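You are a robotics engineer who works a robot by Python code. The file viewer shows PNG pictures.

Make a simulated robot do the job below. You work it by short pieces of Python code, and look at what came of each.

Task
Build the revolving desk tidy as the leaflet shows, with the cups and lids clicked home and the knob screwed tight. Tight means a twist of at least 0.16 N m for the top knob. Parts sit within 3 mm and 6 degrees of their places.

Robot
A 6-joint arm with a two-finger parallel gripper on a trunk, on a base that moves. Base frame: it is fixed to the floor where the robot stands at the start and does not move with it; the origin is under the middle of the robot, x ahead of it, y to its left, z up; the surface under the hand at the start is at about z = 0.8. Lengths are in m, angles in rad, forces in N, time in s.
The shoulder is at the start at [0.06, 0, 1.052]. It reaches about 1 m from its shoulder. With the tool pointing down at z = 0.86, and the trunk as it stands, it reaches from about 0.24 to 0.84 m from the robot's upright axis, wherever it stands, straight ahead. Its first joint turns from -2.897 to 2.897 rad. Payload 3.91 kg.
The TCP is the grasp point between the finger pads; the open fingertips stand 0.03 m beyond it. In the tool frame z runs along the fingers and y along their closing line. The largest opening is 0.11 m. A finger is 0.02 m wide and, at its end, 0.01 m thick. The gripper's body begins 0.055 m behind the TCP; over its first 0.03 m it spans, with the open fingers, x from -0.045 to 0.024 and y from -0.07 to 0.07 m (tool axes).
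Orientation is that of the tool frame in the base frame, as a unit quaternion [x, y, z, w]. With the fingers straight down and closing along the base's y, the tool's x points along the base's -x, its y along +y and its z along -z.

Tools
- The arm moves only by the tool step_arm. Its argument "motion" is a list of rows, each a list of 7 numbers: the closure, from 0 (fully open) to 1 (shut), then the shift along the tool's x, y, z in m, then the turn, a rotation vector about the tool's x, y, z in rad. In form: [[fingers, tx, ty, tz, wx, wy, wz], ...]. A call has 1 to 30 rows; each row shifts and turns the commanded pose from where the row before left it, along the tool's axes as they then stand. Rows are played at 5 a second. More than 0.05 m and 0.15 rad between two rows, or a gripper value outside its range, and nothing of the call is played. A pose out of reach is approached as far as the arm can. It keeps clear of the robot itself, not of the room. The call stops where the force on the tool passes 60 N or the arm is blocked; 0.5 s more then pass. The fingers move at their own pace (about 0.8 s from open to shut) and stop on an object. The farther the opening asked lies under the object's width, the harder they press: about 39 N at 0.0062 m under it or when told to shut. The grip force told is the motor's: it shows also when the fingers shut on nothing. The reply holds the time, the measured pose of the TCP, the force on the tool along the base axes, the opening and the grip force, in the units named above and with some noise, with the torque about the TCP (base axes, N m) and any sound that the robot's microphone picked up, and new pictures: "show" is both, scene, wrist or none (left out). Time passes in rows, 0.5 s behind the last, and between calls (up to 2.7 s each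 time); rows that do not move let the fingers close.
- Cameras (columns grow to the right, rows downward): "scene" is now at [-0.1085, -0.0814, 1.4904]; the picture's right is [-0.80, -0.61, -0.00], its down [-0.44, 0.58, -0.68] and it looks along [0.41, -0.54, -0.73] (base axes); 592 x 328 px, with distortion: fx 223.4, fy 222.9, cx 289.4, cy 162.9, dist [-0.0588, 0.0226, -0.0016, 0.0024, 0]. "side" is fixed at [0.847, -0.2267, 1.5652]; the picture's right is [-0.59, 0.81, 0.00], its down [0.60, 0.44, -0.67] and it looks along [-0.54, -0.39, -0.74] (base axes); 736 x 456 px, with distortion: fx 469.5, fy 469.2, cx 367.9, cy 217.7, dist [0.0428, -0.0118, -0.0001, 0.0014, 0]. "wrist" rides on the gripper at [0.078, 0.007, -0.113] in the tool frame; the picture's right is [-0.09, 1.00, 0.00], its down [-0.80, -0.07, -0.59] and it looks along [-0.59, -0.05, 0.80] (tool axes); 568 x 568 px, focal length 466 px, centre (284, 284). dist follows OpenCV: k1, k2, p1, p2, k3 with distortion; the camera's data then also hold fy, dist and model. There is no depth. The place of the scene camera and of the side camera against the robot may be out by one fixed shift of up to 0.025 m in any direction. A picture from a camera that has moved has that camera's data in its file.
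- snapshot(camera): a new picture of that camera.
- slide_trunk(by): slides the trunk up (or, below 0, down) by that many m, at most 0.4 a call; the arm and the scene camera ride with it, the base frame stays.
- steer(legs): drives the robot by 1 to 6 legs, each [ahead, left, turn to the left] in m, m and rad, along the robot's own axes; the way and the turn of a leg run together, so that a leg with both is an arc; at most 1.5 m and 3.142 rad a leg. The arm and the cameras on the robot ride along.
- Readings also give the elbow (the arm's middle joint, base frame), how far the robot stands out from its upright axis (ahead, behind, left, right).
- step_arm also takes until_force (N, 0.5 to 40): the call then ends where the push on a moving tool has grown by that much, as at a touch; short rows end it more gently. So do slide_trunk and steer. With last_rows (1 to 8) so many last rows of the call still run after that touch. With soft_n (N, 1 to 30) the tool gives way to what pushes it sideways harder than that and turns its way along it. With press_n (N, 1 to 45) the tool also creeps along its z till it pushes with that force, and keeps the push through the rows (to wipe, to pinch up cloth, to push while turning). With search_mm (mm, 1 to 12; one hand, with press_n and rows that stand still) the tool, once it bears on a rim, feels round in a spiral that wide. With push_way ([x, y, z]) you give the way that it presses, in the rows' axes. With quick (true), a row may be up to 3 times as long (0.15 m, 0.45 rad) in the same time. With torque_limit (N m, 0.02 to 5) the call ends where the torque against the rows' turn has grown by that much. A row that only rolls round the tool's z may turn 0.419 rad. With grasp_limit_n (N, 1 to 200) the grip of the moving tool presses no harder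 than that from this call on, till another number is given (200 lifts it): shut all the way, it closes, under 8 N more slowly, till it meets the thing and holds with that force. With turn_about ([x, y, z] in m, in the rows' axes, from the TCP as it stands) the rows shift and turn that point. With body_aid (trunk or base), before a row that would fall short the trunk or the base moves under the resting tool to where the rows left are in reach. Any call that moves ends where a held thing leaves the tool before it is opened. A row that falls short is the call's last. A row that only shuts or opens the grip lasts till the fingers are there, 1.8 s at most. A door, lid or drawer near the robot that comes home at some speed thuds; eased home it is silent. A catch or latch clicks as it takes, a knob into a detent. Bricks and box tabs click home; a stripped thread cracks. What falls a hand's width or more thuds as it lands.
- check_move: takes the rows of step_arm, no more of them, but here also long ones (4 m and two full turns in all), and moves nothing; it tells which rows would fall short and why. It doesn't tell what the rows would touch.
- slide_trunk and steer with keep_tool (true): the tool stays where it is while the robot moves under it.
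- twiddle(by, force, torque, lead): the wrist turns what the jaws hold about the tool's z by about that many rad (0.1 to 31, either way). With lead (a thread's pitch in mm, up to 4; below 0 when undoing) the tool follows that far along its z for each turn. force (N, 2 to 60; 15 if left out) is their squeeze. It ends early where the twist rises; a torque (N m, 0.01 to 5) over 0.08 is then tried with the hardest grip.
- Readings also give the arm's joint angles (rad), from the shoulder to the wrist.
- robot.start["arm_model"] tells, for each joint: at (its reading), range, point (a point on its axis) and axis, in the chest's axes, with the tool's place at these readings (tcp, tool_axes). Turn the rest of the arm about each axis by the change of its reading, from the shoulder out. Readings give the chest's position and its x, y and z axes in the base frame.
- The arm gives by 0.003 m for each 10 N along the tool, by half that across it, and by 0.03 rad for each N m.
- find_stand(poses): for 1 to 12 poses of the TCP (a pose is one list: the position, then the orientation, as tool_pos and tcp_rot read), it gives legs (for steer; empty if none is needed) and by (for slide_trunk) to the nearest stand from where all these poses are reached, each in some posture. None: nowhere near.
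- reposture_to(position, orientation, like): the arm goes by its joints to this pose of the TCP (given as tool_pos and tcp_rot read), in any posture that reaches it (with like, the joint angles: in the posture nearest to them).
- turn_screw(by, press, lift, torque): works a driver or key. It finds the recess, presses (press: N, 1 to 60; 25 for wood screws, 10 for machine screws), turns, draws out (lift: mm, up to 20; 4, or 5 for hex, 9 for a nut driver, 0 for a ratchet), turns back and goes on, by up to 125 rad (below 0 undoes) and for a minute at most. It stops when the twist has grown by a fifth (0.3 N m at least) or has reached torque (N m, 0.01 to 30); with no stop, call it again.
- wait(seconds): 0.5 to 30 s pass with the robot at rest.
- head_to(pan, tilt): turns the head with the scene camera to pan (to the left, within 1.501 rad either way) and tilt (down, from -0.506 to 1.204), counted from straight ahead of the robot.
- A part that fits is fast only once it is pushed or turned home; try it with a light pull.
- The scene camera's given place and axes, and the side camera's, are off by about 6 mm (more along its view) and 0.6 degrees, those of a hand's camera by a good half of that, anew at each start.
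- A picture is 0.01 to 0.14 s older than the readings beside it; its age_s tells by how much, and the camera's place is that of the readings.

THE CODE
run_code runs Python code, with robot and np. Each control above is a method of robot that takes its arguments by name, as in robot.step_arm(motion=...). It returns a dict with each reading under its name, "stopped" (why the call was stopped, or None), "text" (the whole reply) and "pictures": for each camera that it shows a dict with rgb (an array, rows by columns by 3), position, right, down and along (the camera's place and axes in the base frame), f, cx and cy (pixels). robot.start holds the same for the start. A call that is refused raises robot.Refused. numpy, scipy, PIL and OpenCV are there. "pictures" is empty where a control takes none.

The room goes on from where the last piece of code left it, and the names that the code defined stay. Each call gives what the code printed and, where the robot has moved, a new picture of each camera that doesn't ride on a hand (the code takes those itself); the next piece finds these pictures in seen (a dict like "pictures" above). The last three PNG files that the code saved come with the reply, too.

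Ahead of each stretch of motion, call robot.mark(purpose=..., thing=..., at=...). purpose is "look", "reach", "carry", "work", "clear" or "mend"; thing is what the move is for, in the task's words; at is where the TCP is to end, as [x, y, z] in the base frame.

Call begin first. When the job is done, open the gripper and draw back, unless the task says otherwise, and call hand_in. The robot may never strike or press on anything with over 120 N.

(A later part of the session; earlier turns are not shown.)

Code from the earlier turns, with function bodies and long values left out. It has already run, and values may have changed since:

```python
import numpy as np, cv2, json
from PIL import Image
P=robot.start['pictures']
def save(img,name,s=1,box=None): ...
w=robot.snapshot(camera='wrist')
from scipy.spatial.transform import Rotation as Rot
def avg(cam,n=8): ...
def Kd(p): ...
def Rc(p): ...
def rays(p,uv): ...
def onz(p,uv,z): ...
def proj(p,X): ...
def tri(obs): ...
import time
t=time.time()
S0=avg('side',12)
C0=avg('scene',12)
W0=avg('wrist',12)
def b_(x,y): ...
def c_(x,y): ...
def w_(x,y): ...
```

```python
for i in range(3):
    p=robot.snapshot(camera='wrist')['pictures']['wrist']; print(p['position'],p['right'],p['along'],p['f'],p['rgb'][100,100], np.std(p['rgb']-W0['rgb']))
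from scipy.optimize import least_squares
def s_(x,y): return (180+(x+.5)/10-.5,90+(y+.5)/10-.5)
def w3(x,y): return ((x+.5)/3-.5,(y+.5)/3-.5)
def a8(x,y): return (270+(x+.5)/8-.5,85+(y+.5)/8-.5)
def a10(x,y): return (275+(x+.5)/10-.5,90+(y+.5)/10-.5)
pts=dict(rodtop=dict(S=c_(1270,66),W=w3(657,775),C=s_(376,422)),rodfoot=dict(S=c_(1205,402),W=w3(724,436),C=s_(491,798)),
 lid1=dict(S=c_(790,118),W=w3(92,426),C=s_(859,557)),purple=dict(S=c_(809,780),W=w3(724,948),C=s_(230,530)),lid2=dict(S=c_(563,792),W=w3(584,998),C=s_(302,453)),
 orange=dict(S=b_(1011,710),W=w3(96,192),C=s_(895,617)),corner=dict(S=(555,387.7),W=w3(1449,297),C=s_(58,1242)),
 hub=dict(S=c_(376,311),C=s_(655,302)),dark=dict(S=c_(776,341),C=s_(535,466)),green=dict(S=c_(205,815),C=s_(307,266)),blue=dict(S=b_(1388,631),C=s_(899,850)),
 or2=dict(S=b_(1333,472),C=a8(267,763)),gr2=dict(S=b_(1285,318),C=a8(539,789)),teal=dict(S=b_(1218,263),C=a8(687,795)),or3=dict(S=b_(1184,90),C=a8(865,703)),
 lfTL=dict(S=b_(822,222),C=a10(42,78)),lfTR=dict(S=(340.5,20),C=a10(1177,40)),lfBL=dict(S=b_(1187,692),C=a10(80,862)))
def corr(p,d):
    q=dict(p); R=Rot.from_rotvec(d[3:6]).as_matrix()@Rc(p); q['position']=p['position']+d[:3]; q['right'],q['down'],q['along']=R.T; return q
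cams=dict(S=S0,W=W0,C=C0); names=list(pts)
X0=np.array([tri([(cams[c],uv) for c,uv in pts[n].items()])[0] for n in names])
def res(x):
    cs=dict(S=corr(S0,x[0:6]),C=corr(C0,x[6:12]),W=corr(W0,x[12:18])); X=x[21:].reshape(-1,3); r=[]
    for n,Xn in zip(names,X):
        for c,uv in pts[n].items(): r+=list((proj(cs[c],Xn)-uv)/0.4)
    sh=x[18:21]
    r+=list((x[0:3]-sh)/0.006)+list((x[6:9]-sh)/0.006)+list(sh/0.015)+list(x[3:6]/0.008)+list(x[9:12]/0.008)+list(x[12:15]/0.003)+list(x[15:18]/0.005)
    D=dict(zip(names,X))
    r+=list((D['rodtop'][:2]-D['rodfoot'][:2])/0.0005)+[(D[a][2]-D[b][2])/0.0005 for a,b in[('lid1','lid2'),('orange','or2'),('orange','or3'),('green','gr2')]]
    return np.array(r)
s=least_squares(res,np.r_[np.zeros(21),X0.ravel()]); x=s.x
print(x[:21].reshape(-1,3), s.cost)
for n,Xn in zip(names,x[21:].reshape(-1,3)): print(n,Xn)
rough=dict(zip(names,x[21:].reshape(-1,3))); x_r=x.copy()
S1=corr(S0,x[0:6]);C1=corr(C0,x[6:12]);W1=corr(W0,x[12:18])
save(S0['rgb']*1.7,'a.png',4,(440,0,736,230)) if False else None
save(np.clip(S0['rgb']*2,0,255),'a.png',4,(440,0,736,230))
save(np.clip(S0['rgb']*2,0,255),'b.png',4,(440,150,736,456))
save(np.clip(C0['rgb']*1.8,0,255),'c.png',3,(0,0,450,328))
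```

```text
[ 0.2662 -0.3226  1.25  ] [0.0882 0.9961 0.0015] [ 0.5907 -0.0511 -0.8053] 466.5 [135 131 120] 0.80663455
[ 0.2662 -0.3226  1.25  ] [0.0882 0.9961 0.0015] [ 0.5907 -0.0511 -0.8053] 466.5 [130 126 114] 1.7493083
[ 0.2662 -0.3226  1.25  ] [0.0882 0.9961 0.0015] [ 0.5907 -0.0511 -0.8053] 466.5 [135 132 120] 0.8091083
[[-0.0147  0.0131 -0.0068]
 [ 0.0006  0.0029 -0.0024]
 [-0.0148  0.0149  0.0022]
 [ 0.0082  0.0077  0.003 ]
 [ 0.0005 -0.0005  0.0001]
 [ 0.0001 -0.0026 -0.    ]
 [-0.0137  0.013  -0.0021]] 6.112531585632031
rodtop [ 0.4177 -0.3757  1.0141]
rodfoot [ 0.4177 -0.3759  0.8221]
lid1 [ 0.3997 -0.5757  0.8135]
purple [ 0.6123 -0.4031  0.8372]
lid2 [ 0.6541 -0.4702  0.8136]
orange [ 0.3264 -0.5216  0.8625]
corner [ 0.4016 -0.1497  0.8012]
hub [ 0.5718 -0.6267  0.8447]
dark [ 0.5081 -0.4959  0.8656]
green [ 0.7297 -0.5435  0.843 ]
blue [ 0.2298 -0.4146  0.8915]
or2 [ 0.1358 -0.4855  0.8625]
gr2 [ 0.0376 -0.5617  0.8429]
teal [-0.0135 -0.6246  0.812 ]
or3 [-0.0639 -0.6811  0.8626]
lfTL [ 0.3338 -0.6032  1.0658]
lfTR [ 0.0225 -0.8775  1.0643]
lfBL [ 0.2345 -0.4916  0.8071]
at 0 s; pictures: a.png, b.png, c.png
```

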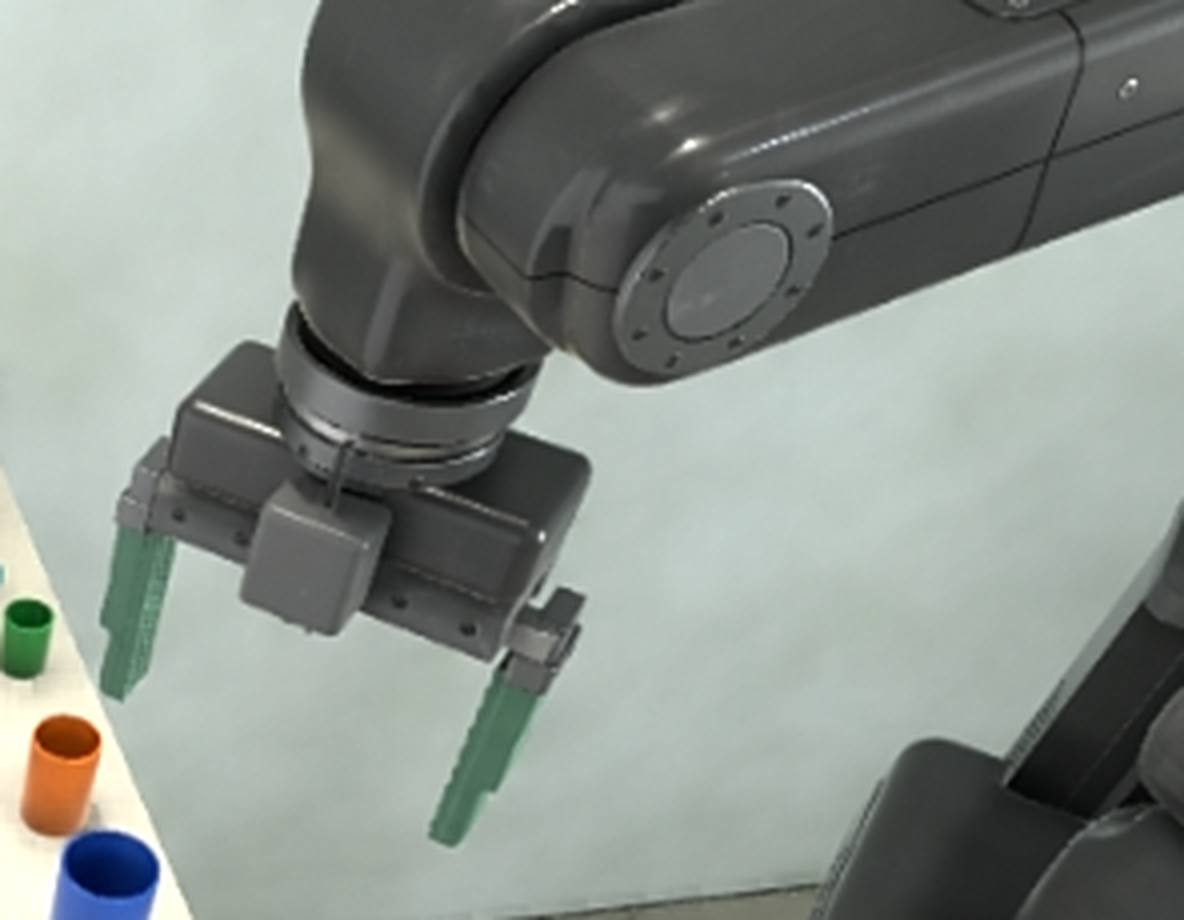

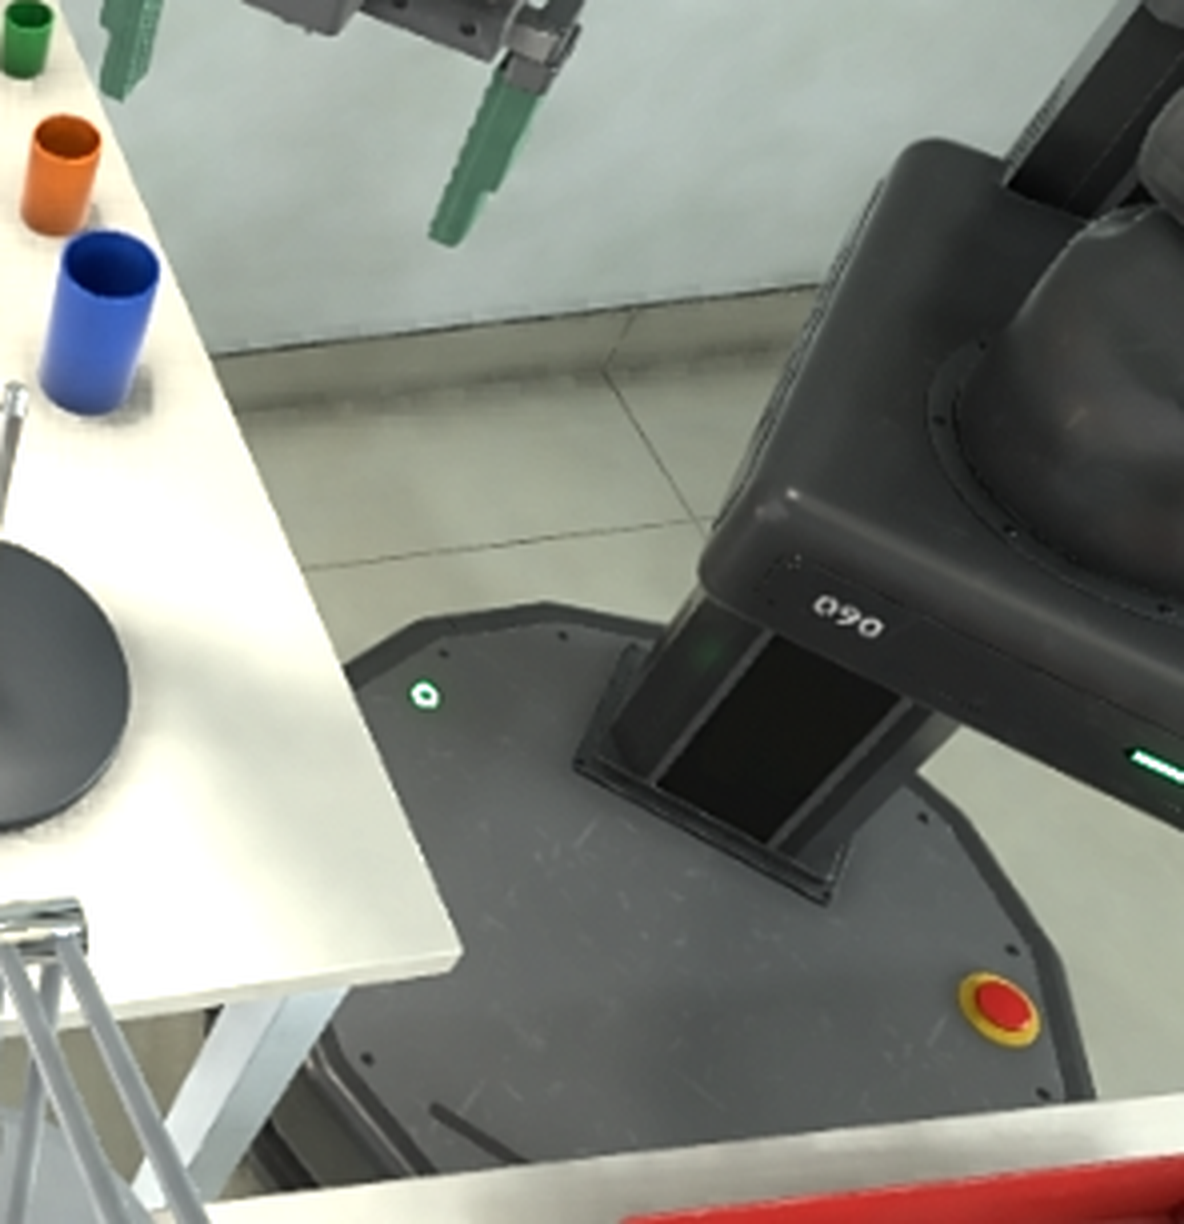

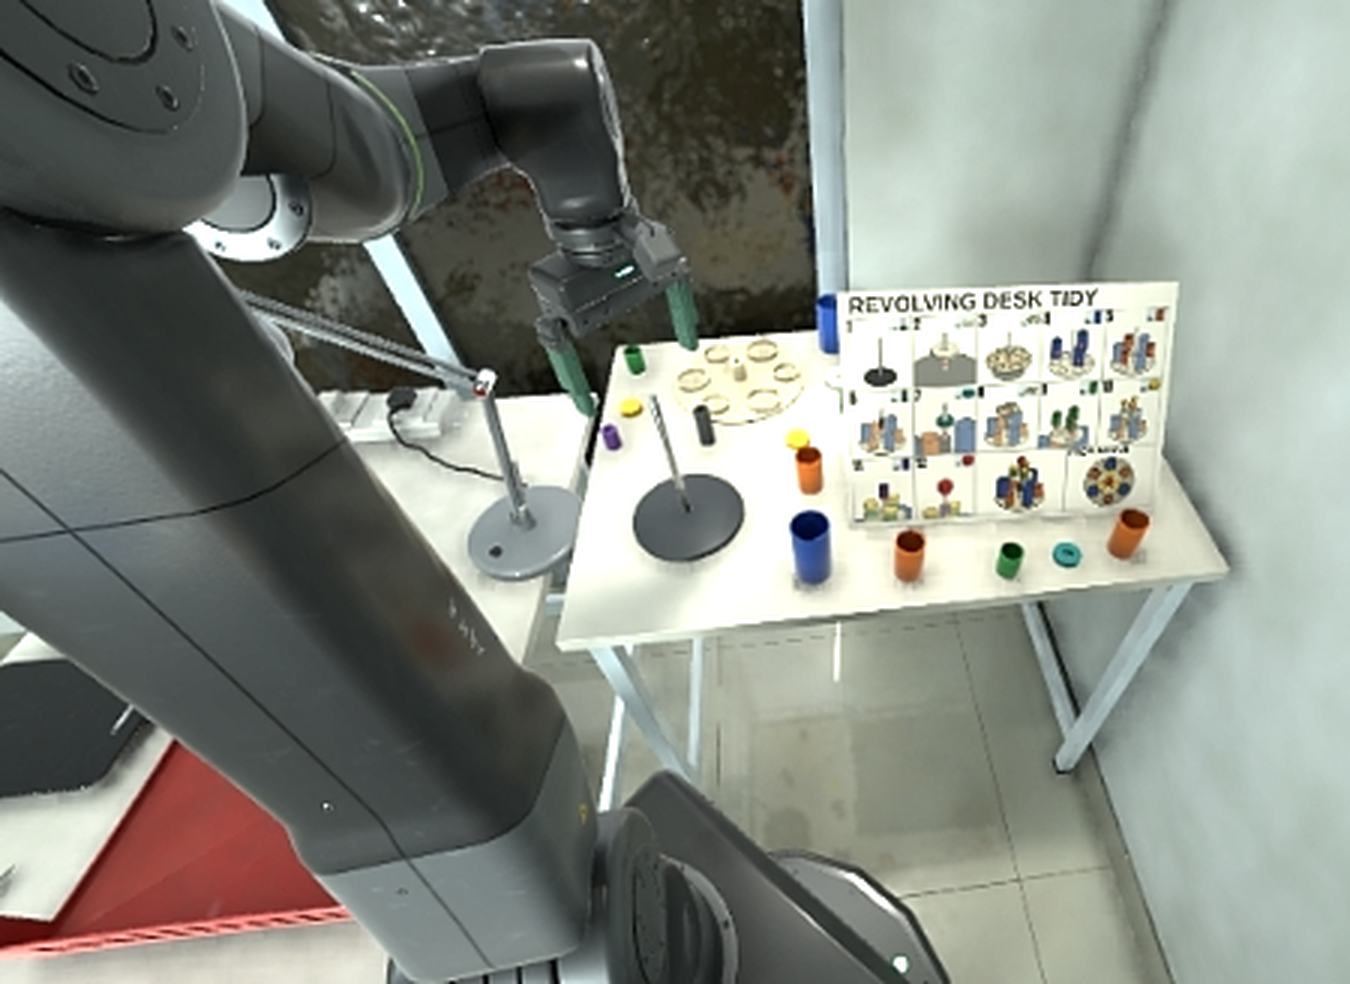

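```python
zt=0.802
cs=[onz(S1,uv,zt) for uv in [(555,387.7),(186.5,444.5),b_(147,133),b_(1215,42)]]
print(cs)
O=cs[0][:2]; U=(cs[3]-cs[0]+cs[2]-cs[1])[:2];U/=np.linalg.norm(U); V=np.array([-U[1],U[0]]); print(U,V,np.degrees(np.arctan2(V[1],V[0])))
def uv(X): X=np.array(X); return np.r_[(X[:2]-O)@U,(X[:2]-O)@V,X[2:]]
def xy(u,v,z=None): p=O+u*U+v*V; return p if z is None else np.r_[p,z]
for c in cs: print(uv(c))
more=dict(washer=onz(S1,b_(438,731),zt+.005),gr3=onz(S1,b_(615,656),.843),blue2=onz(S1,b_(160,638),.8915),blue3=onz(S1,b_(275,186),.8915),stray=onz(S1,b_(436,467),zt+.03),knob=onz(S1,b_(492,326),zt+.018),lid3=onz(S1,b_(476,246),.8135),
 lfb1=onz(S1,b_(740,733),zt),lfb2=onz(S1,b_(697,135),zt))
rough.update(more)
for n,X in rough.items(): print(n,X,uv(X))
def e4(x,y): return (440+(x+.5)/4-.5,(y+.5)/4-.5)
def f4(x,y): return (440+(x+.5)/4-.5,150+(y+.5)/4-.5)
def c3(x,y): return ((x+.5)/3-.5,(y+.5)/3-.5)
for n,o in dict(lampj=[(S1,c_(1288,740)),(C1,c3(485,381))],carr=[(S1,f4(760,500)),(C1,c3(666,775))],lampfoot=[(W1,w3(1118,835)),(C1,c3(524,522))],
   ).items(): X,e=tri(o);print(n,X,uv(X),e)
for q in [(1062,772),(1150,870),(1210,980),(695,778)]: X=onz(C1,c3(*q),0); print('floor',X,uv(X))
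for q in [(250,410),(790,345)]: X=onz(S1,f4(*q),0); print('floor S',X,uv(X))
for q in [(520,665),(590,400),(300,930),(390,975)]: X=onz(C1,c3(*q),0.78); print('tab2',X,uv(X))
for q in [(700,1150),(1180,1095)]: X=onz(S1,f4(*q),0.78); print('tab2 S',X,uv(X))
print(robot.start['arm_model'])
```

```text
[array([ 0.402 , -0.1496,  0.802 ]), array([ 0.81  , -0.5635,  0.802 ]), array([ 0.2197, -1.1488,  0.802 ]), array([-0.1916, -0.7316,  0.802 ])]
[-0.7121 -0.702 ] [ 0.702  -0.7121] -45.40897204828115
[0.    0.    0.802]
[0.0001 0.5812 0.802 ]
[0.8313 0.5835 0.802 ]
[ 0.8313 -0.0023  0.802 ]
rodtop [ 0.4177 -0.3757  1.0141] [0.1476 0.172  1.0141]
rodfoot [ 0.4177 -0.3759  0.8221] [0.1477 0.1721 0.8221]
lid1 [ 0.3997 -0.5757  0.8135] [0.3008 0.3018 0.8135]
purple [ 0.6123 -0.4031  0.8372] [0.0282 0.3281 0.8372]
lid2 [ 0.6541 -0.4702  0.8136] [0.0456 0.4053 0.8136]
orange [ 0.3264 -0.5216  0.8625] [0.315  0.2118 0.8625]
corner [ 0.4016 -0.1497  0.8012] [ 0.0003 -0.0003  0.8012]
hub [ 0.5718 -0.6267  0.8447] [0.214  0.459  0.8447]
dark [ 0.5081 -0.4959  0.8656] [0.1676 0.3211 0.8656]
green [ 0.7297 -0.5435  0.843 ] [0.0432 0.5105 0.843 ]
blue [ 0.2298 -0.4146  0.8915] [0.3087 0.0678 0.8915]
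or2 [ 0.1358 -0.4855  0.8625] [0.4254 0.0523 0.8625]
gr2 [ 0.0376 -0.5617  0.8429] [0.5489 0.0376 0.8429]
teal [-0.0135 -0.6246  0.812 ] [0.6294 0.0466 0.812 ]
or3 [-0.0639 -0.6811  0.8626] [0.7049 0.0513 0.8626]
lfTL [ 0.3338 -0.6032  1.0658] [0.367  0.2751 1.0658]
lfTR [ 0.0225 -0.8775  1.0643] [0.7813 0.2519 1.0643]
lfBL [ 0.2345 -0.4916  0.8071] [0.3594 0.1259 0.8071]
washer [ 0.4361 -0.7324  0.807 ] [0.3849 0.439  0.807 ]
gr3 [ 0.3836 -0.6769  0.843 ] [0.3833 0.3626 0.843 ]
blue2 [ 0.509  -0.7914  0.8915] [0.3743 0.5321 0.8915]
blue3 [ 0.2852 -0.9605  0.8915] [0.6525 0.4954 0.8915]
stray [ 0.3377 -0.8217  0.832 ] [0.5176 0.4335 0.832 ]
knob [ 0.2422 -0.8776  0.82  ] [0.6249 0.4062 0.82  ]
lid3 [ 0.1961 -0.9315  0.8135] [0.6956 0.4123 0.8135]
lfb1 [ 0.36   -0.6331  0.802 ] [0.3694 0.3148 0.802 ]
lfb2 [ 0.0466 -0.9115  0.802 ] [0.788 0.293 0.802]
lampj [ 0.5929 -0.2725  1.017 ] [-0.0496  0.2215  1.017 ] [array([-1. , -1.1]), array([-0.4,  0.3])]
carr [ 0.1575 -0.1232  0.8589] [ 0.1556 -0.1905  0.8589] [array([0.6, 0.4]), array([ 0.3, -0.3])]
lampfoot [ 0.6221 -0.2405  0.7716] [-0.0929  0.2191  0.7716] [array([0.7, 1.1]), array([0.4, 0.2])]
floor [-0.1468 -0.7334  0.    ] [0.8006 0.0304 0.    ]
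floor [-0.3802 -0.6616  0.    ] [ 0.9165 -0.1845  0.    ]
floor [-0.5415 -0.5512  0.    ] [ 0.9538 -0.3764  0.    ]
floor [ 0.4833 -0.2328  0.    ] [0.0006 0.1163 0.    ]
floor S [-0.4783 -0.4691  0.    ] [ 0.8513 -0.3905  0.    ]
floor S [-0.8964 -0.0473 -0.    ] [ 0.8528 -0.9844 -0.    ]
tab2 [ 0.4264 -0.107   0.78  ] [-0.0473 -0.0132  0.78  ]
tab2 [ 0.7592 -0.4584  0.78  ] [-0.0376  0.4706  0.78  ]
tab2 [0.3525 0.1783 0.78  ] [-0.195  -0.2683  0.78  ]
tab2 [0.253  0.1434 0.78  ] [-0.0996 -0.3133  0.78  ]
tab2 S [ 0.4098 -0.0461  0.78  ] [-0.0782 -0.0682  0.78  ]
tab2 S [0.2773 0.0964 0.78  ] [-0.0839 -0.2628  0.78  ]
{'at': [0.70529, 0.32899, 0.0, 1.47899, -0.00017, 1.33378, -0.70529], 'range': [[-2.86234, 2.86234], [-1.46608, 2.05949], [0.0, 0.0], [0.03491, 2.6529], [-2.86234, 2.86234], [-2.00713, 2.00713], [-3.00197, 3.00197]], 'point': [[0.0597, 0.0008, -0.1799], [0.0596, 0.0009, 0.0001], [0.0913, -0.026, 0.1223], [0.1292, -0.058, 0.4233], [0.2055, -0.1231, 0.3477], [0.3445, -0.327, 0.2905], [0.3446, -0.327, 0.2205]], 'axis': [[0.0004, -0.0009, -1.0], [0.6482, 0.7614, -0.0004], [0.0, 0.0, 0.0], [0.6482, 0.7614, -0.0004], [0.7402, -0.6303, -0.234], [0.6482, 0.7614, -0.0005], [0.0003, -0.001, -1.0]], 'slides': [False, False, False, False, False, False, False], 'tcp': [0.3446, -0.3272, 0.0855], 'tool_axes': [[-1.0, -0.0001, -0.0003], [-0.0001, 1.0, -0.001], [0.0003, -0.001, -1.0]]}
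at 0 s; pictures: none, as the robot has not moved
```

```python
AM=robot.start['arm_model']
Ach=np.array(robot.start['chest axes']).T
q0=np.array(AM['at']); QR=np.array(AM['range']); JI=[0,1,3,4,5,6]
# level the model with its own first axis
a1=-np.array(AM['axis'][0]); Rl=Rot.align_vectors([[0,0,1]],[a1])[0].as_matrix()
AP=np.array(AM['point'])@Rl.T; AX=np.array(AM['axis'])@Rl.T; T0p=Rl@np.array(AM['tcp']); T0R=np.diag([-1.,1,-1])
off0=np.array(robot.start['tool_pos'])-T0p; print('chest',off0)
BASE=dict(x=0.,y=0.,h=0.,z=off0[2])
def rv(a,t):
    K=np.array([[0,-a[2],a[1]],[a[2],0,-a[0]],[-a[1],a[0],0]]); return np.eye(3)+np.sin(t)*K+(1-np.cos(t))*K@K
def Rz(t): return rv([0,0,1],t)
def fk(q,B=None,full=False):
    B=B or BASE
    R=Rz(B['h']); p=np.array([B['x'],B['y'],B['z']])+R@np.r_[off0[:2],0]; Ts=[];axs=[];pts=[]
    for j in JI:
        a=AX[j]/np.linalg.norm(AX[j]); axs.append(R@a); pts.append(R@AP[j]+p)
        Rj=rv(a,q[j]-q0[j]); p=p+R@(AP[j]-Rj@AP[j]); R=R@Rj; Ts.append((R,p))
    P=R@T0p+p; RR=R@T0R
    return (P,RR,Ts,np.array(axs),np.array(pts)) if full else (P,RR)
def ik(P,R,q,B=None):
    q=np.array(q,float)
    for i in range(80):
        p,r,Ts,a,o=fk(q,B,True); e=np.r_[P-p,0.3*Rot.from_matrix(R@r.T).as_rotvec()]
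        if np.linalg.norm(e)<1e-5: break
        J=np.r_[np.cross(a,p-o).T,0.3*a.T]; d=np.linalg.solve(J.T@J+1e-5*np.eye(6),J.T@e); d*=min(1,0.3/np.abs(d).max())
        q[JI]+=d; q=np.clip(q,QR[:,0],QR[:,1])
    return q,np.linalg.norm(e)
def Rt(az,tilt=0.):
    # az: table-frame azimuth (deg, from u toward v) of the tool's +x (camera side); tilt>0 raises the camera side
    a=np.radians(az); t=np.radians(tilt); h=np.r_[np.cos(a)*U+np.sin(a)*V,0]; Z=np.array([0,0,1.])
    x=np.cos(t)*h+np.sin(t)*Z; z=np.sin(t)*h-np.cos(t)*Z
    return np.array([x,np.cross(z,x),z]).T
def seg(a,b,n): return np.linspace(a,b,n)
W5=AP[5]+0.065*AX[5]
LINKS=[(1,seg(AP[1],AP[3],9),0.075),(2,seg(AP[3]-0.03*AX[3],AP[3]+0.03*AX[3],2),0.075),(2,seg(W5-0.36*AX[4],W5-0.15*AX[4],6),0.06),(3,seg(W5-0.15*AX[4],W5,6),0.052),
       (4,seg(AP[5],AP[5]+[0,0,-0.06],3),0.046),(4,seg(AP[5]-0.012*AX[5],W5,3),0.052)]
def boxpts(lo,hi,s=0.008):
    g=[np.linspace(a,b,max(2,int(np.ceil((b-a)/s))+1)) for a,b in zip(lo,hi)]
    G=np.array(np.meshgrid(*g,indexing='ij')).reshape(3,-1).T
    return G[(np.isclose(G,lo)|np.isclose(G,hi)).any(1)]
Rw=T0R.T@Rc(W0); pw=T0R.T@(W0['position']-robot.start['tool_pos']); print(pw,Rw)
BODY=np.r_[boxpts([-.024,-.07,-.085],[.024,.07,-.055]),boxpts([-.047,-.02,-.115],[-.02,.02,-.06]),boxpts([-.03,-.062,-.118],[.03,.062,-.08])]
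CAMB=boxpts([-.023,-.023,-.03],[.023,.023,0.0])@Rw.T+pw
def fingers(gap):
    f=np.r_[boxpts([-.01,gap/2,0.005],[.01,gap/2+.01,.03],.005),boxpts([-.011,gap/2,-.055],[.011,gap/2+.016,0.005],.006)]
    return np.r_[f,f*[1,-1,1]]
def overlay(p,X,name,s=3,box=None,col=(255,0,0),gain=1.5,circ=()):
    im=np.clip(np.asarray(p['rgb'],float)*gain,0,255).astype(np.uint8); box=box or (0,0,im.shape[1],im.shape[0])
    im=np.array(Image.fromarray(im).crop(box).resize((int((box[2]-box[0])*s),int((box[3]-box[1])*s)),Image.BICUBIC))
    if len(X):
        X=np.array(X); q=np.atleast_2d(proj(p,X)) if X.shape[1]==3 else X
        for a in (q-box[:2]+.5)*s-.5:
            if np.abs(a).max()<1e4: cv2.circle(im,tuple(np.round(a*16).astype(int).tolist()),16,col,-1,cv2.LINE_AA,4)
    for c,r in circ:
        d=(c-p['position'])@p['along']
        if d>0.2:
            a=(proj(p,c)-box[:2]+.5)*s-.5
            if np.abs(a).max()<1e4: cv2.circle(im,tuple(a.astype(int).tolist()),int(r/d*p['f']*s),(0,255,255),1)
    if name: Image.fromarray(im).save(name)
    return im
P,R,Ts,_,_=fk(q0,None,True)
circ=[(Ts[l][0]@c+Ts[l][1],r) for l,cs_,r in LINKS for c in cs_]
def corners(lo,hi):
    G=boxpts(lo,hi,.003); return G[(np.isclose(G,lo)|np.isclose(G,hi)).sum(1)>=2]
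H=np.r_[corners([-.024,-.07,-.085],[.024,.07,-.055]),corners([-.047,-.02,-.115],[-.02,.02,-.06]),corners([-.023,-.023,-.03],[.023,.023,0.0])@Rw.T+pw,corners([-.01,.055,-.055],[.01,.065,.03]),corners([-.01,-.065,-.055],[.01,-.055,.03])]@R.T+P
overlay(S1,H,'a.png',4,(440,0,736,230),circ=circ,gain=2)
overlay(C1,H,'b.png',7,(100,0,260,150),circ=circ,gain=2)
overlay(W0,np.r_[corners([-.01,.055,-.03],[.01,.065,.03]),corners([-.01,-.065,-.03],[.01,-.055,.03])]@R.T+P,'c.png',2.5,(0,100,568,400),gain=2)
```

```text
chest [-0.0002 -0.0026  1.0518]
[ 0.0782  0.0073 -0.1131] [[-0.0882 -0.802  -0.5907]
 [ 0.9961 -0.072  -0.0511]
 [-0.0015 -0.5929  0.8053]]
at 0 s; pictures: a.png, b.png, c.png
```

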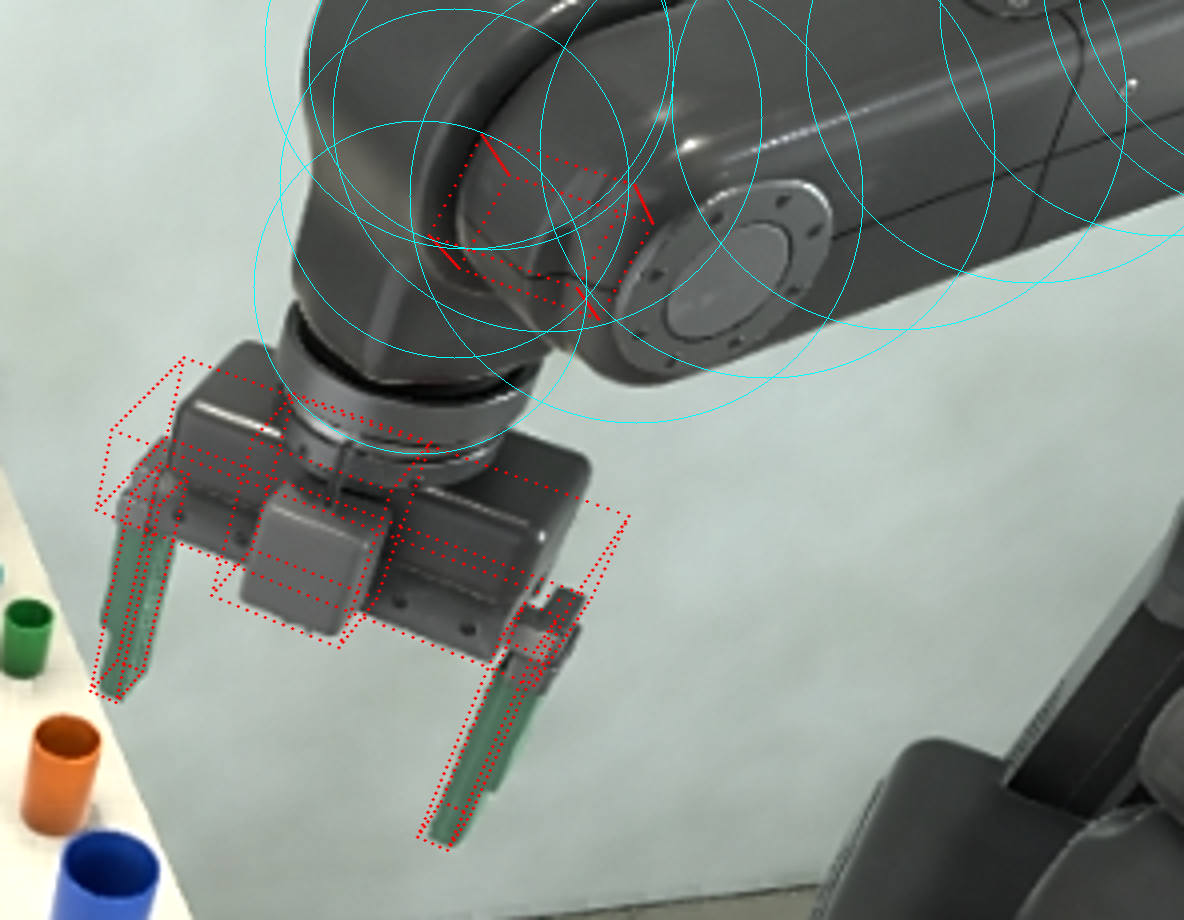

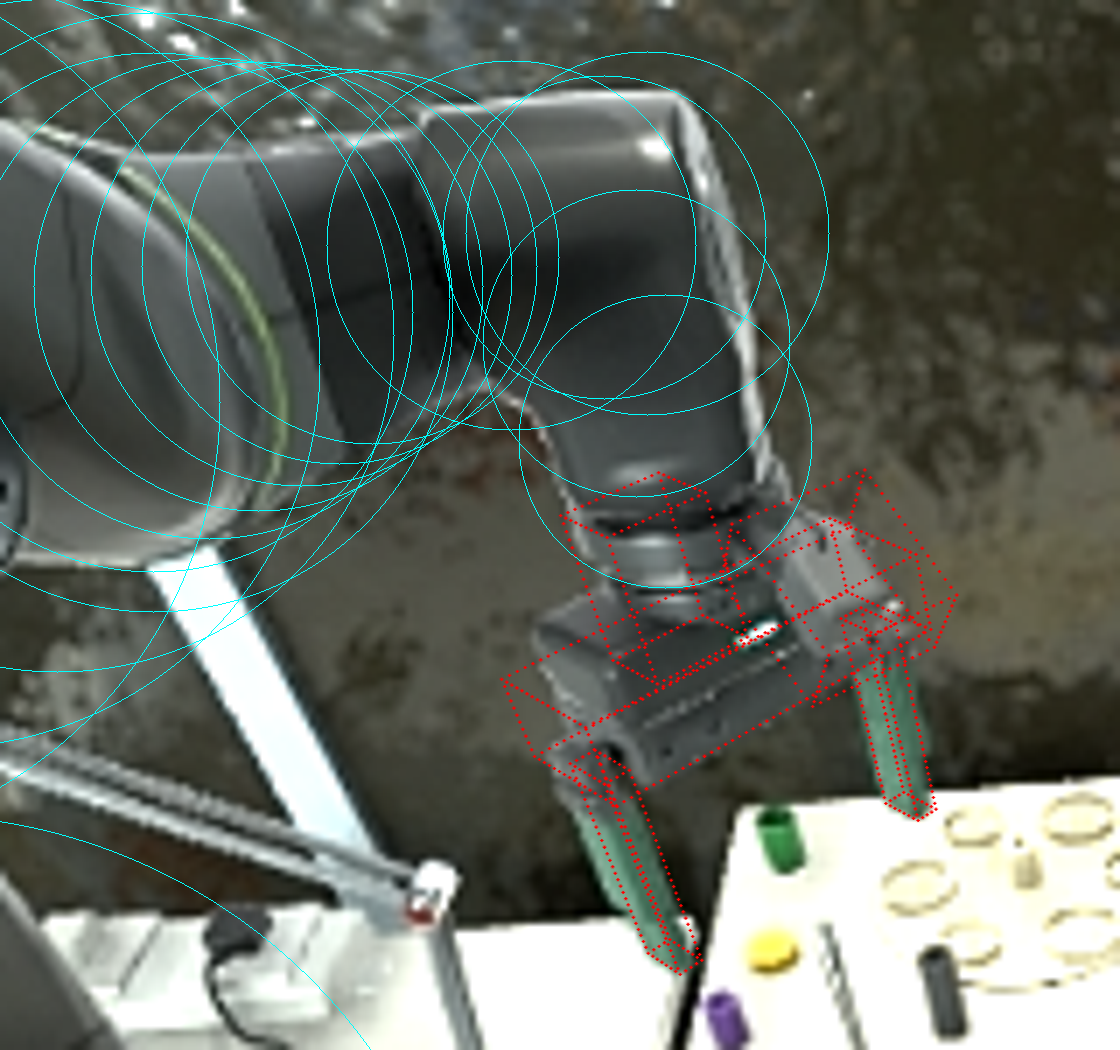

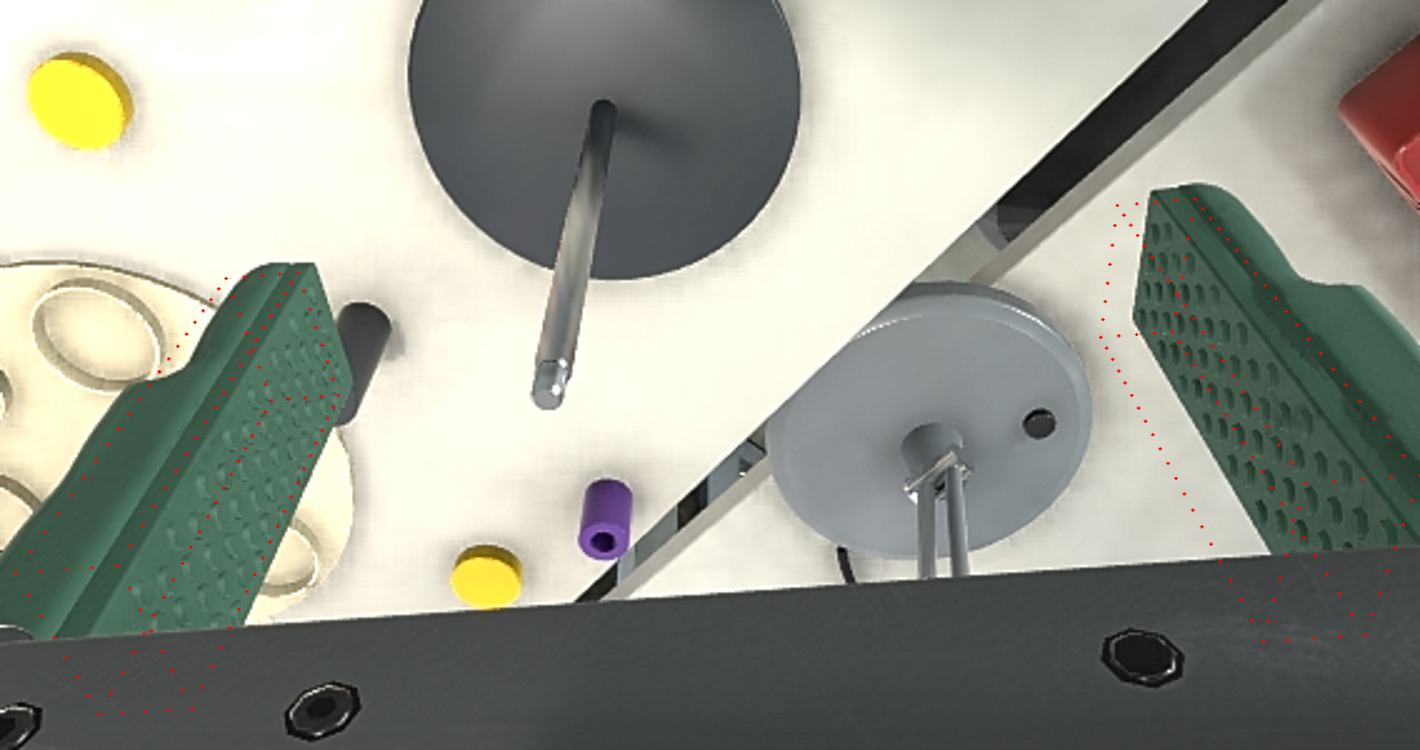

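```python
from scipy.ndimage import map_coordinates, gaussian_filter1d
PR={};PRI={};OBS={};VW={}
def par(n,v,s): PR[n]=np.atleast_1d(np.array(v,float)).copy(); PRI[n]=(PR[n].copy(),np.ones(len(PR[n]))*s)
class Trk(dict):
    def __getitem__(s,k): s.used.add(k); return dict.__getitem__(s,k)
def rvm(w):
    t=np.linalg.norm(w); return np.eye(3) if t<1e-12 else rv(w/t,t)
par('mW',np.zeros(6),np.array([.004]*3+[.006]*3)); par('mS',np.zeros(6),np.array([.015]*3+[.01]*3)); par('mC',np.zeros(6),np.array([.015]*3+[.01]*3)); par('fW',0,0.003)
PR['mS']=x_r[0:6].copy();PR['mC']=x_r[6:12].copy()
def addview(n,p,cam):
    v=dict(p=p,cam=cam,R=Rc(p),o=np.array(p['position']),n=n)
    if cam=='W':
        v['TR']=v['R']@Rw.T; v['TP']=v['o']-v['TR']@pw; par('v'+n,np.zeros(6),np.array([.0002]*3+[.0007]*3))
    VW[n]=v; return v
def toolp(v,Q):
    d=Q['v'+v['n']]; return v['TP']+d[:3],rvm(d[3:])@v['TR']
def camp(v,Q):
    if v['cam']=='W':
        P,R=toolp(v,Q); m=Q['mW']; return P+R@(pw+m[:3]),R@rvm(m[3:])@Rw,1+Q['fW'][0]
    m=Q['m'+v['cam']]; return v['o']+m[:3],rvm(m[3:])@v['R'],1.
def pj(v,c,X):
    p=v['p']; C=(np.atleast_2d(X)-c[0])@c[1]; x=C[:,0]/C[:,2];y=C[:,1]/C[:,2]
    if 'dist' in p:
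        k1,k2,p1,p2,_=p['dist']; r=x*x+y*y; g=1+k1*r+k2*r*r
        x,y=x*g+2*p1*x*y+p2*(r+2*x*x),y*g+p1*(r+2*y*y)+2*p2*x*y
    return np.c_[p['f']*c[2]*x+p['cx'],p.get('fy',p['f'])*c[2]*y+p['cy']]
def cam(n):
    v=VW[n];o,R,f=camp(v,PR);q=dict(v['p']);q['position']=o;q['right'],q['down'],q['along']=R.T;q['f']=q['f']*f;return q
def solve(keys=None,free=None,it=6,verb=False):
    keys=list(OBS) if keys is None else [k for k in keys if k in OBS]; dep={}
    for k in keys:
        T=Trk(PR);T.used=set();OBS[k](T);dep[k]=[n for n in T.used if free is None or n in free]
    ns=sorted(set(sum(dep.values(),[]))); ix={};N=0
    for n in ns: ix[n]=np.arange(N,N+len(PR[n]));N+=len(PR[n])
    for i in range(it):
        H=np.zeros((N,N));g=np.zeros(N);cost=0;cnt=0
        for n in ns: H[ix[n],ix[n]]+=1/PRI[n][1]**2; g[ix[n]]+=(PR[n]-PRI[n][0])/PRI[n][1]**2
        for k in keys:
            if not dep[k]: continue
            r=OBS[k](PR);J=[];I=np.concatenate([ix[n] for n in dep[k]])
            for n in dep[k]:
                for j in range(len(PR[n])):
                    PR[n][j]+=1e-6;J.append((OBS[k](PR)-r)/1e-6);PR[n][j]-=1e-6
            J=np.array(J).T;w=1/(1+(r/getattr(OBS[k],'c',2.))**2);H[np.ix_(I,I)]+=J.T@(J*w[:,None]);g[I]+=J.T@(w*r);cost+=(w*r*r).sum();cnt+=len(r)
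        d=-np.linalg.solve(H,g)
        for n in ns: PR[n]+=d[ix[n]]
        if np.abs(d).max()<5e-6: break
    sd=np.sqrt(np.diag(np.linalg.inv(H))); SD.update({n:sd[ix[n]] for n in ns})
    if verb: print('rms',np.sqrt(cost/cnt),cnt)
SD={}
def show(*ns):
    for n in ns: print(n,np.round(PR[n]*1000,2),'+-',np.round(SD.get(n,0)*1000,2))
def ptobs(key,vn,fn,px,s=0.5):
    v=VW[vn];px=np.array(px); OBS[(vn,key)]=lambda Q:(pj(v,camp(v,Q),fn(Q))-px).ravel()/s
def tipobs(vn,gap,lst,s=0.7):
    v=VW[vn]; X=np.array([[sx,sy] for sx,sy,_ in lst]);px=np.array([a for _,_,a in lst])
    def fn(Q):
        P,R=toolp(v,Q);f=Q['fing']; return np.c_[X[:,0]*f[0],X[:,1]*(gap/2+f[1]),np.ones(len(X))*f[2]]@R.T+P
    ptobs('tips',vn,fn,px,s)
par('fing',[0.01,0,0.03],0.0004)
def handmask(vn,gap):
    v=VW[vn];c=camp(v,PR);P,R=toolp(v,PR);m=np.zeros((568,568),np.uint8)
    for s in(1,-1):
        for lo,hi in(([-.0103,gap/2,0.],[.0103,gap/2+.0102,.0303]),([-.0113,gap/2,-.05],[.0113,gap/2+.016,0.004])):
            G=np.array(np.meshgrid(*zip(lo,hi))).reshape(3,-1).T*[1,s,1]
            cv2.fillConvexPoly(m,cv2.convexHull(np.round(pj(v,c,G@R.T+P)).astype(np.int32)),1)
    cv2.fillConvexPoly(m,np.array([[0,356],[568,317],[568,568],[0,568]]),1)
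    v['mask']=cv2.dilate(m,np.ones((5,5),np.uint8))
def geo(kind,g,t,o,dr=0):
    # g=(centre xyz, r, h, axis or None); circle: t=angles; side: t=(frac,sign)
    c,r=np.asarray(g[0]),g[1]+dr; A=g[3] if len(g)>3 else np.eye(3)
    if kind!='side': return c+np.c_[r*np.cos(t),r*np.sin(t),0*t]@A.T
    d=A.T@(o-c);a=np.arctan2(d[1],d[0])+t[:,1]*np.arccos(min(1,r/np.hypot(d[0],d[1])))
    return c+np.c_[r*np.cos(a),r*np.sin(a),t[:,0]*g[2]]@A.T
EP={}
def edge(vn,key,kind,fn,wv,w=2.5,thr=3,sig=1.0,ok=None):
    v=VW[vn];c=camp(v,PR);g=fn(PR);A=g[3] if len(g)>3 else np.eye(3);d=A.T@(c[0]-g[0]);a0=np.arctan2(d[1],d[0]);h=np.arccos(min(1,g[1]/np.hypot(d[0],d[1])))
    sc=v['p']['f']/np.linalg.norm(d); n=int(np.clip(g[1]*sc*3,16,120)); OBS.pop((vn,key),None);EP.pop((vn,key),None)
    if ((np.asarray(g[0])-c[0])@c[1])[2]<0.02: return
    if kind=='all': t=np.linspace(0,2*np.pi,n,endpoint=False)
    elif kind=='near':
        if h<0.3: return
        t=a0+np.linspace(-h+.08,h-.08,n//2)
    elif kind=='far': t=a0+np.linspace(h+.03,2*np.pi-h-.03,n//2)
    else:
        if h<0.3: return
        L=np.linalg.norm(np.diff(pj(v,c,[g[0],g[0]+A[:,2]*g[2]]),axis=0)); m=int(np.clip(L/2.5,1,30)); f=(np.arange(m)+.5)/m; t=np.r_[np.c_[f,np.ones(m)],np.c_[f,-np.ones(m)]]
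    p0=pj(v,c,geo(kind,g,t,c[0])); tg=pj(v,c,geo(kind,g,t+(1e-3 if kind!='side' else [1e-3,0]),c[0]))-p0
    nn=np.c_[tg[:,1],-tg[:,0]];nn/=np.linalg.norm(nn,axis=1)[:,None]; nn*=np.sign(((pj(v,c,geo(kind,g,t,c[0],1e-5))-p0)*nn).sum(1))[:,None]
    im=np.asarray(v['p']['rgb'],np.float32);Hh,Ww=im.shape[:2]
    k=(p0[:,0]>3)&(p0[:,0]<Ww-4)&(p0[:,1]>3)&(p0[:,1]<Hh-4)
    if 'mask' in v: k[k]=v['mask'][p0[k,1].round().astype(int),p0[k,0].round().astype(int)]==0
    if ok is not None: k&=ok(p0,geo(kind,g,t,c[0]))
    if k.sum()<2: return
    t,p0,nn=t[k],p0[k],nn[k]; s=np.arange(-w-2,w+2.01,.1); S=p0[:,None]+nn[:,None]*s[None,:,None]
    pr=np.stack([map_coordinates(im[...,ch],[S[...,1],S[...,0]],order=1,mode='nearest') for ch in range(3)],-1)
    gr=gaussian_filter1d(pr,5,axis=1,order=1)*10
    G=np.linalg.norm(gr,axis=2)/1.73 if wv is None else -(gr@np.array(wv,float))
    pk=np.zeros_like(G);pk[:,1:-1]=(G[:,1:-1]>G[:,:-2])&(G[:,1:-1]>=G[:,2:]);sco=pk*G*(np.abs(s)<=w)*np.exp(-.5*(s/w)**2)
    j=sco.argmax(1);k=sco.max(1)>thr
    if k.sum()<2: return
    t,nn=t[k],nn[k];e=p0[k]+nn*s[j[k]][:,None];EP[(vn,key)]=e
    def f(Q):
        c=camp(v,Q); return ((pj(v,c,geo(kind,fn(Q),t,c[0]))-e)*nn).sum(1)/sig
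    f.c=0.5/sig; OBS[(vn,key)]=f
LUM=np.array([.3,.55,.15])
par('zt',0.802,0.01)
TY=dict(blue=(.025,.09,.0235),orange=(.02,.06,.0185),green=(.015,.04,.0135),lid=(.018,.011,0),dark=(.011,.064,.0058),purple=(.011,.035,.0058),teal=(.017,.01,.0058),washer=(.028,.006,.0058),base=(.075,.018,0))
for k,d in TY.items(): par('d'+k,d,0.005)
KIND=dict(blue1='blue',blue2='blue',blue3='blue',or1='orange',or2='orange',or3='orange',gr1='green',gr2='green',gr3='green',lid1='lid',lid2='lid',lid3='lid',dark='dark',purple='purple',teal='teal',washer='washer',base='base')
al=dict(blue1='blue',or1='orange',gr1='green',base='rodtop')
for n in KIND: par(n,rough[al.get(n,n)][:2],0.02)
par('btray',rough['hub'][:2],.02);par('stray',rough['stray'][:2],.02);par('knob',rough['knob'][:2],.02)
WV=dict(blue=[-.5,-.5,0],orange=[0,-.5,-.5],green=[-.4,-.2,-.4],lid=[0,-.2,-.8],dark=-LUM,purple=-LUM,teal=[-.7,-.3,0],washer=LUM,base=-LUM)
def cyl(vn,n,w=2.5,ok=None):
    ty=KIND[n];D='d'+ty;wv=WV[ty]
    top=lambda Q:(np.r_[Q[n],Q['zt'][0]+Q[D][1]],Q[D][0]); bot=lambda Q:(np.r_[Q[n],Q['zt'][0]],Q[D][0],Q[D][1])
    edge(vn,n+'.top','all' if ty=='washer' else 'far',top,wv,w,ok=ok)
    if ty!='washer':
        edge(vn,n+'.bot','near',bot,wv,w,ok=ok); edge(vn,n+'.side','side',bot,wv,w,ok=ok)
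    if TY[ty][2]>0: edge(vn,n+'.in','all',lambda Q:(np.r_[Q[n],Q['zt'][0]+Q[D][1]],Q[D][2]),-LUM,w,ok=ok)
addview('S0',S0,'S');addview('C0',C0,'C');addview('W0',W0,'W')
tipobs('W0',0.11,[(1,-1,w3(377,615)),(-1,-1,w3(424,765)),(1,1,w3(1382,527)),(-1,1,w3(1360,683))])
par('rod',[0.005,0.212],.005)
for n in('corner','lfTL','lfTR','lfBL'):
    par(n,rough[n],.05)
    for c,px in pts[n].items(): ptobs(n,c+'0',lambda Q,n=n:Q[n],px,0.7)
for c,px in pts['rodtop'].items(): ptobs('rodtop',c+'0',lambda Q:np.r_[Q['base'],Q['zt'][0]+Q['rod'][1]],px,0.7)
for n in KIND: cyl('S0',n,3)
vis_C=['blue1','or1','or2','or3','gr1','gr2','lid1','lid2','dark','purple','teal','base']
for n in vis_C: cyl('C0',n,2)
for n in('base','or1','lid1','lid2','purple'): cyl('W0',n,5)
solve(verb=True);handmask('W0',.11)
for w in(2.5,1.5):
    for n in KIND: cyl('S0',n,w)
    for n in vis_C: cyl('C0',n,w*.7)
    for n in('base','or1','lid1','lid2','purple','dark'): cyl('W0',n,w)
    edge('W0','rod','side',lambda Q:(np.r_[Q['base'],Q['zt'][0]+.15],Q['rod'][0],.04),-LUM,w)
    solve(verb=True)
show('mW','mS','mC','fW','fing','zt','rod',*['d'+k for k in TY],*KIND)
def ep(vn,pre=''): return np.concatenate([e for k,e in EP.items() if k[0]==vn and k[1].startswith(pre)])
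overlay(S0,ep('S0'),'a.png',4,(190,90,490,430),gain=1.2);overlay(W0,ep('W0'),'b.png',4,(0,0,340,360),gain=1.3)
```

```text
rms 0.223515115284468 1867
rms 0.2113191718296706 1866
rms 0.2026380639536132 1840
mW [-1.89 -3.22  2.1  -0.7  -5.07  5.53] +- [0.68 0.35 1.13 1.43 2.35 2.24]
mS [-9.48  7.78 -7.76 -0.01  4.56 -9.15] +- [5.09 2.58 3.38 2.65 2.41 2.83]
mC [-10.53  16.77   2.77   6.76   9.35  -3.84] +- [4.06 4.05 3.91 4.14 2.74 3.23]
fW [0.1] +- [2.82]
fing [ 9.79  0.11 29.98] +- [0.15 0.37 0.4 ]
zt [802.87] +- [3.8]
rod [  4.87 209.43] +- [0.15 1.97]
dblue [22.63 88.67 22.34] +- [0.29 0.97 0.32]
dorange [18.15 58.88 17.  ] +- [0.2  0.7  0.17]
dgreen [13.67 39.55 13.4 ] +- [0.27 0.87 0.29]
dlid [17.51  9.07  0.  ] +- [0.24 0.78 5.  ]
ddark [11.46 61.06  5.69] +- [0.25 1.1  0.46]
dpurple [11.63 32.96  5.8 ] +- [0.21 0.67 0.27]
dteal [17.24  9.11  5.76] +- [0.64 1.19 0.67]
dwasher [27.7   5.97  5.59] +- [0.48 4.88 0.61]
dbase [73.74 10.23  0.  ] +- [0.63 0.76 5.  ]
blue1 [ 231.86 -416.2 ] +- [1.19 0.98]
blue2 [ 509.24 -795.39] +- [2.45 3.96]
blue3 [ 283.54 -964.2 ] +- [2.13 5.37]
or1 [ 328.34 -523.96] +- [1.05 1.68]
or2 [ 136.12 -486.93] +- [1.6  1.56]
or3 [ -65.47 -681.72] +- [3.18 3.17]
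gr1 [ 731.66 -548.96] +- [3.91 2.21]
gr2 [  37.39 -562.63] +- [2.35 2.2 ]
gr3 [ 383.67 -681.17] +- [1.68 3.01]
lid1 [ 400.83 -579.2 ] +- [1.51 2.13]
lid2 [ 656.4  -475.22] +- [3.35 1.55]
lid3 [ 194.9 -934.6] +- [2.29 5.16]
dark [ 509.84 -499.76] +- [2.21 1.57]
purple [ 615.26 -407.52] +- [3.01 1.06]
teal [ -13.5  -625.94] +- [2.8  2.75]
washer [ 438.39 -733.7 ] +- [3.26 4.76]
base [ 419.43 -379.16] +- [1.56 0.63]
at 0 s; pictures: a.png, b.png
```

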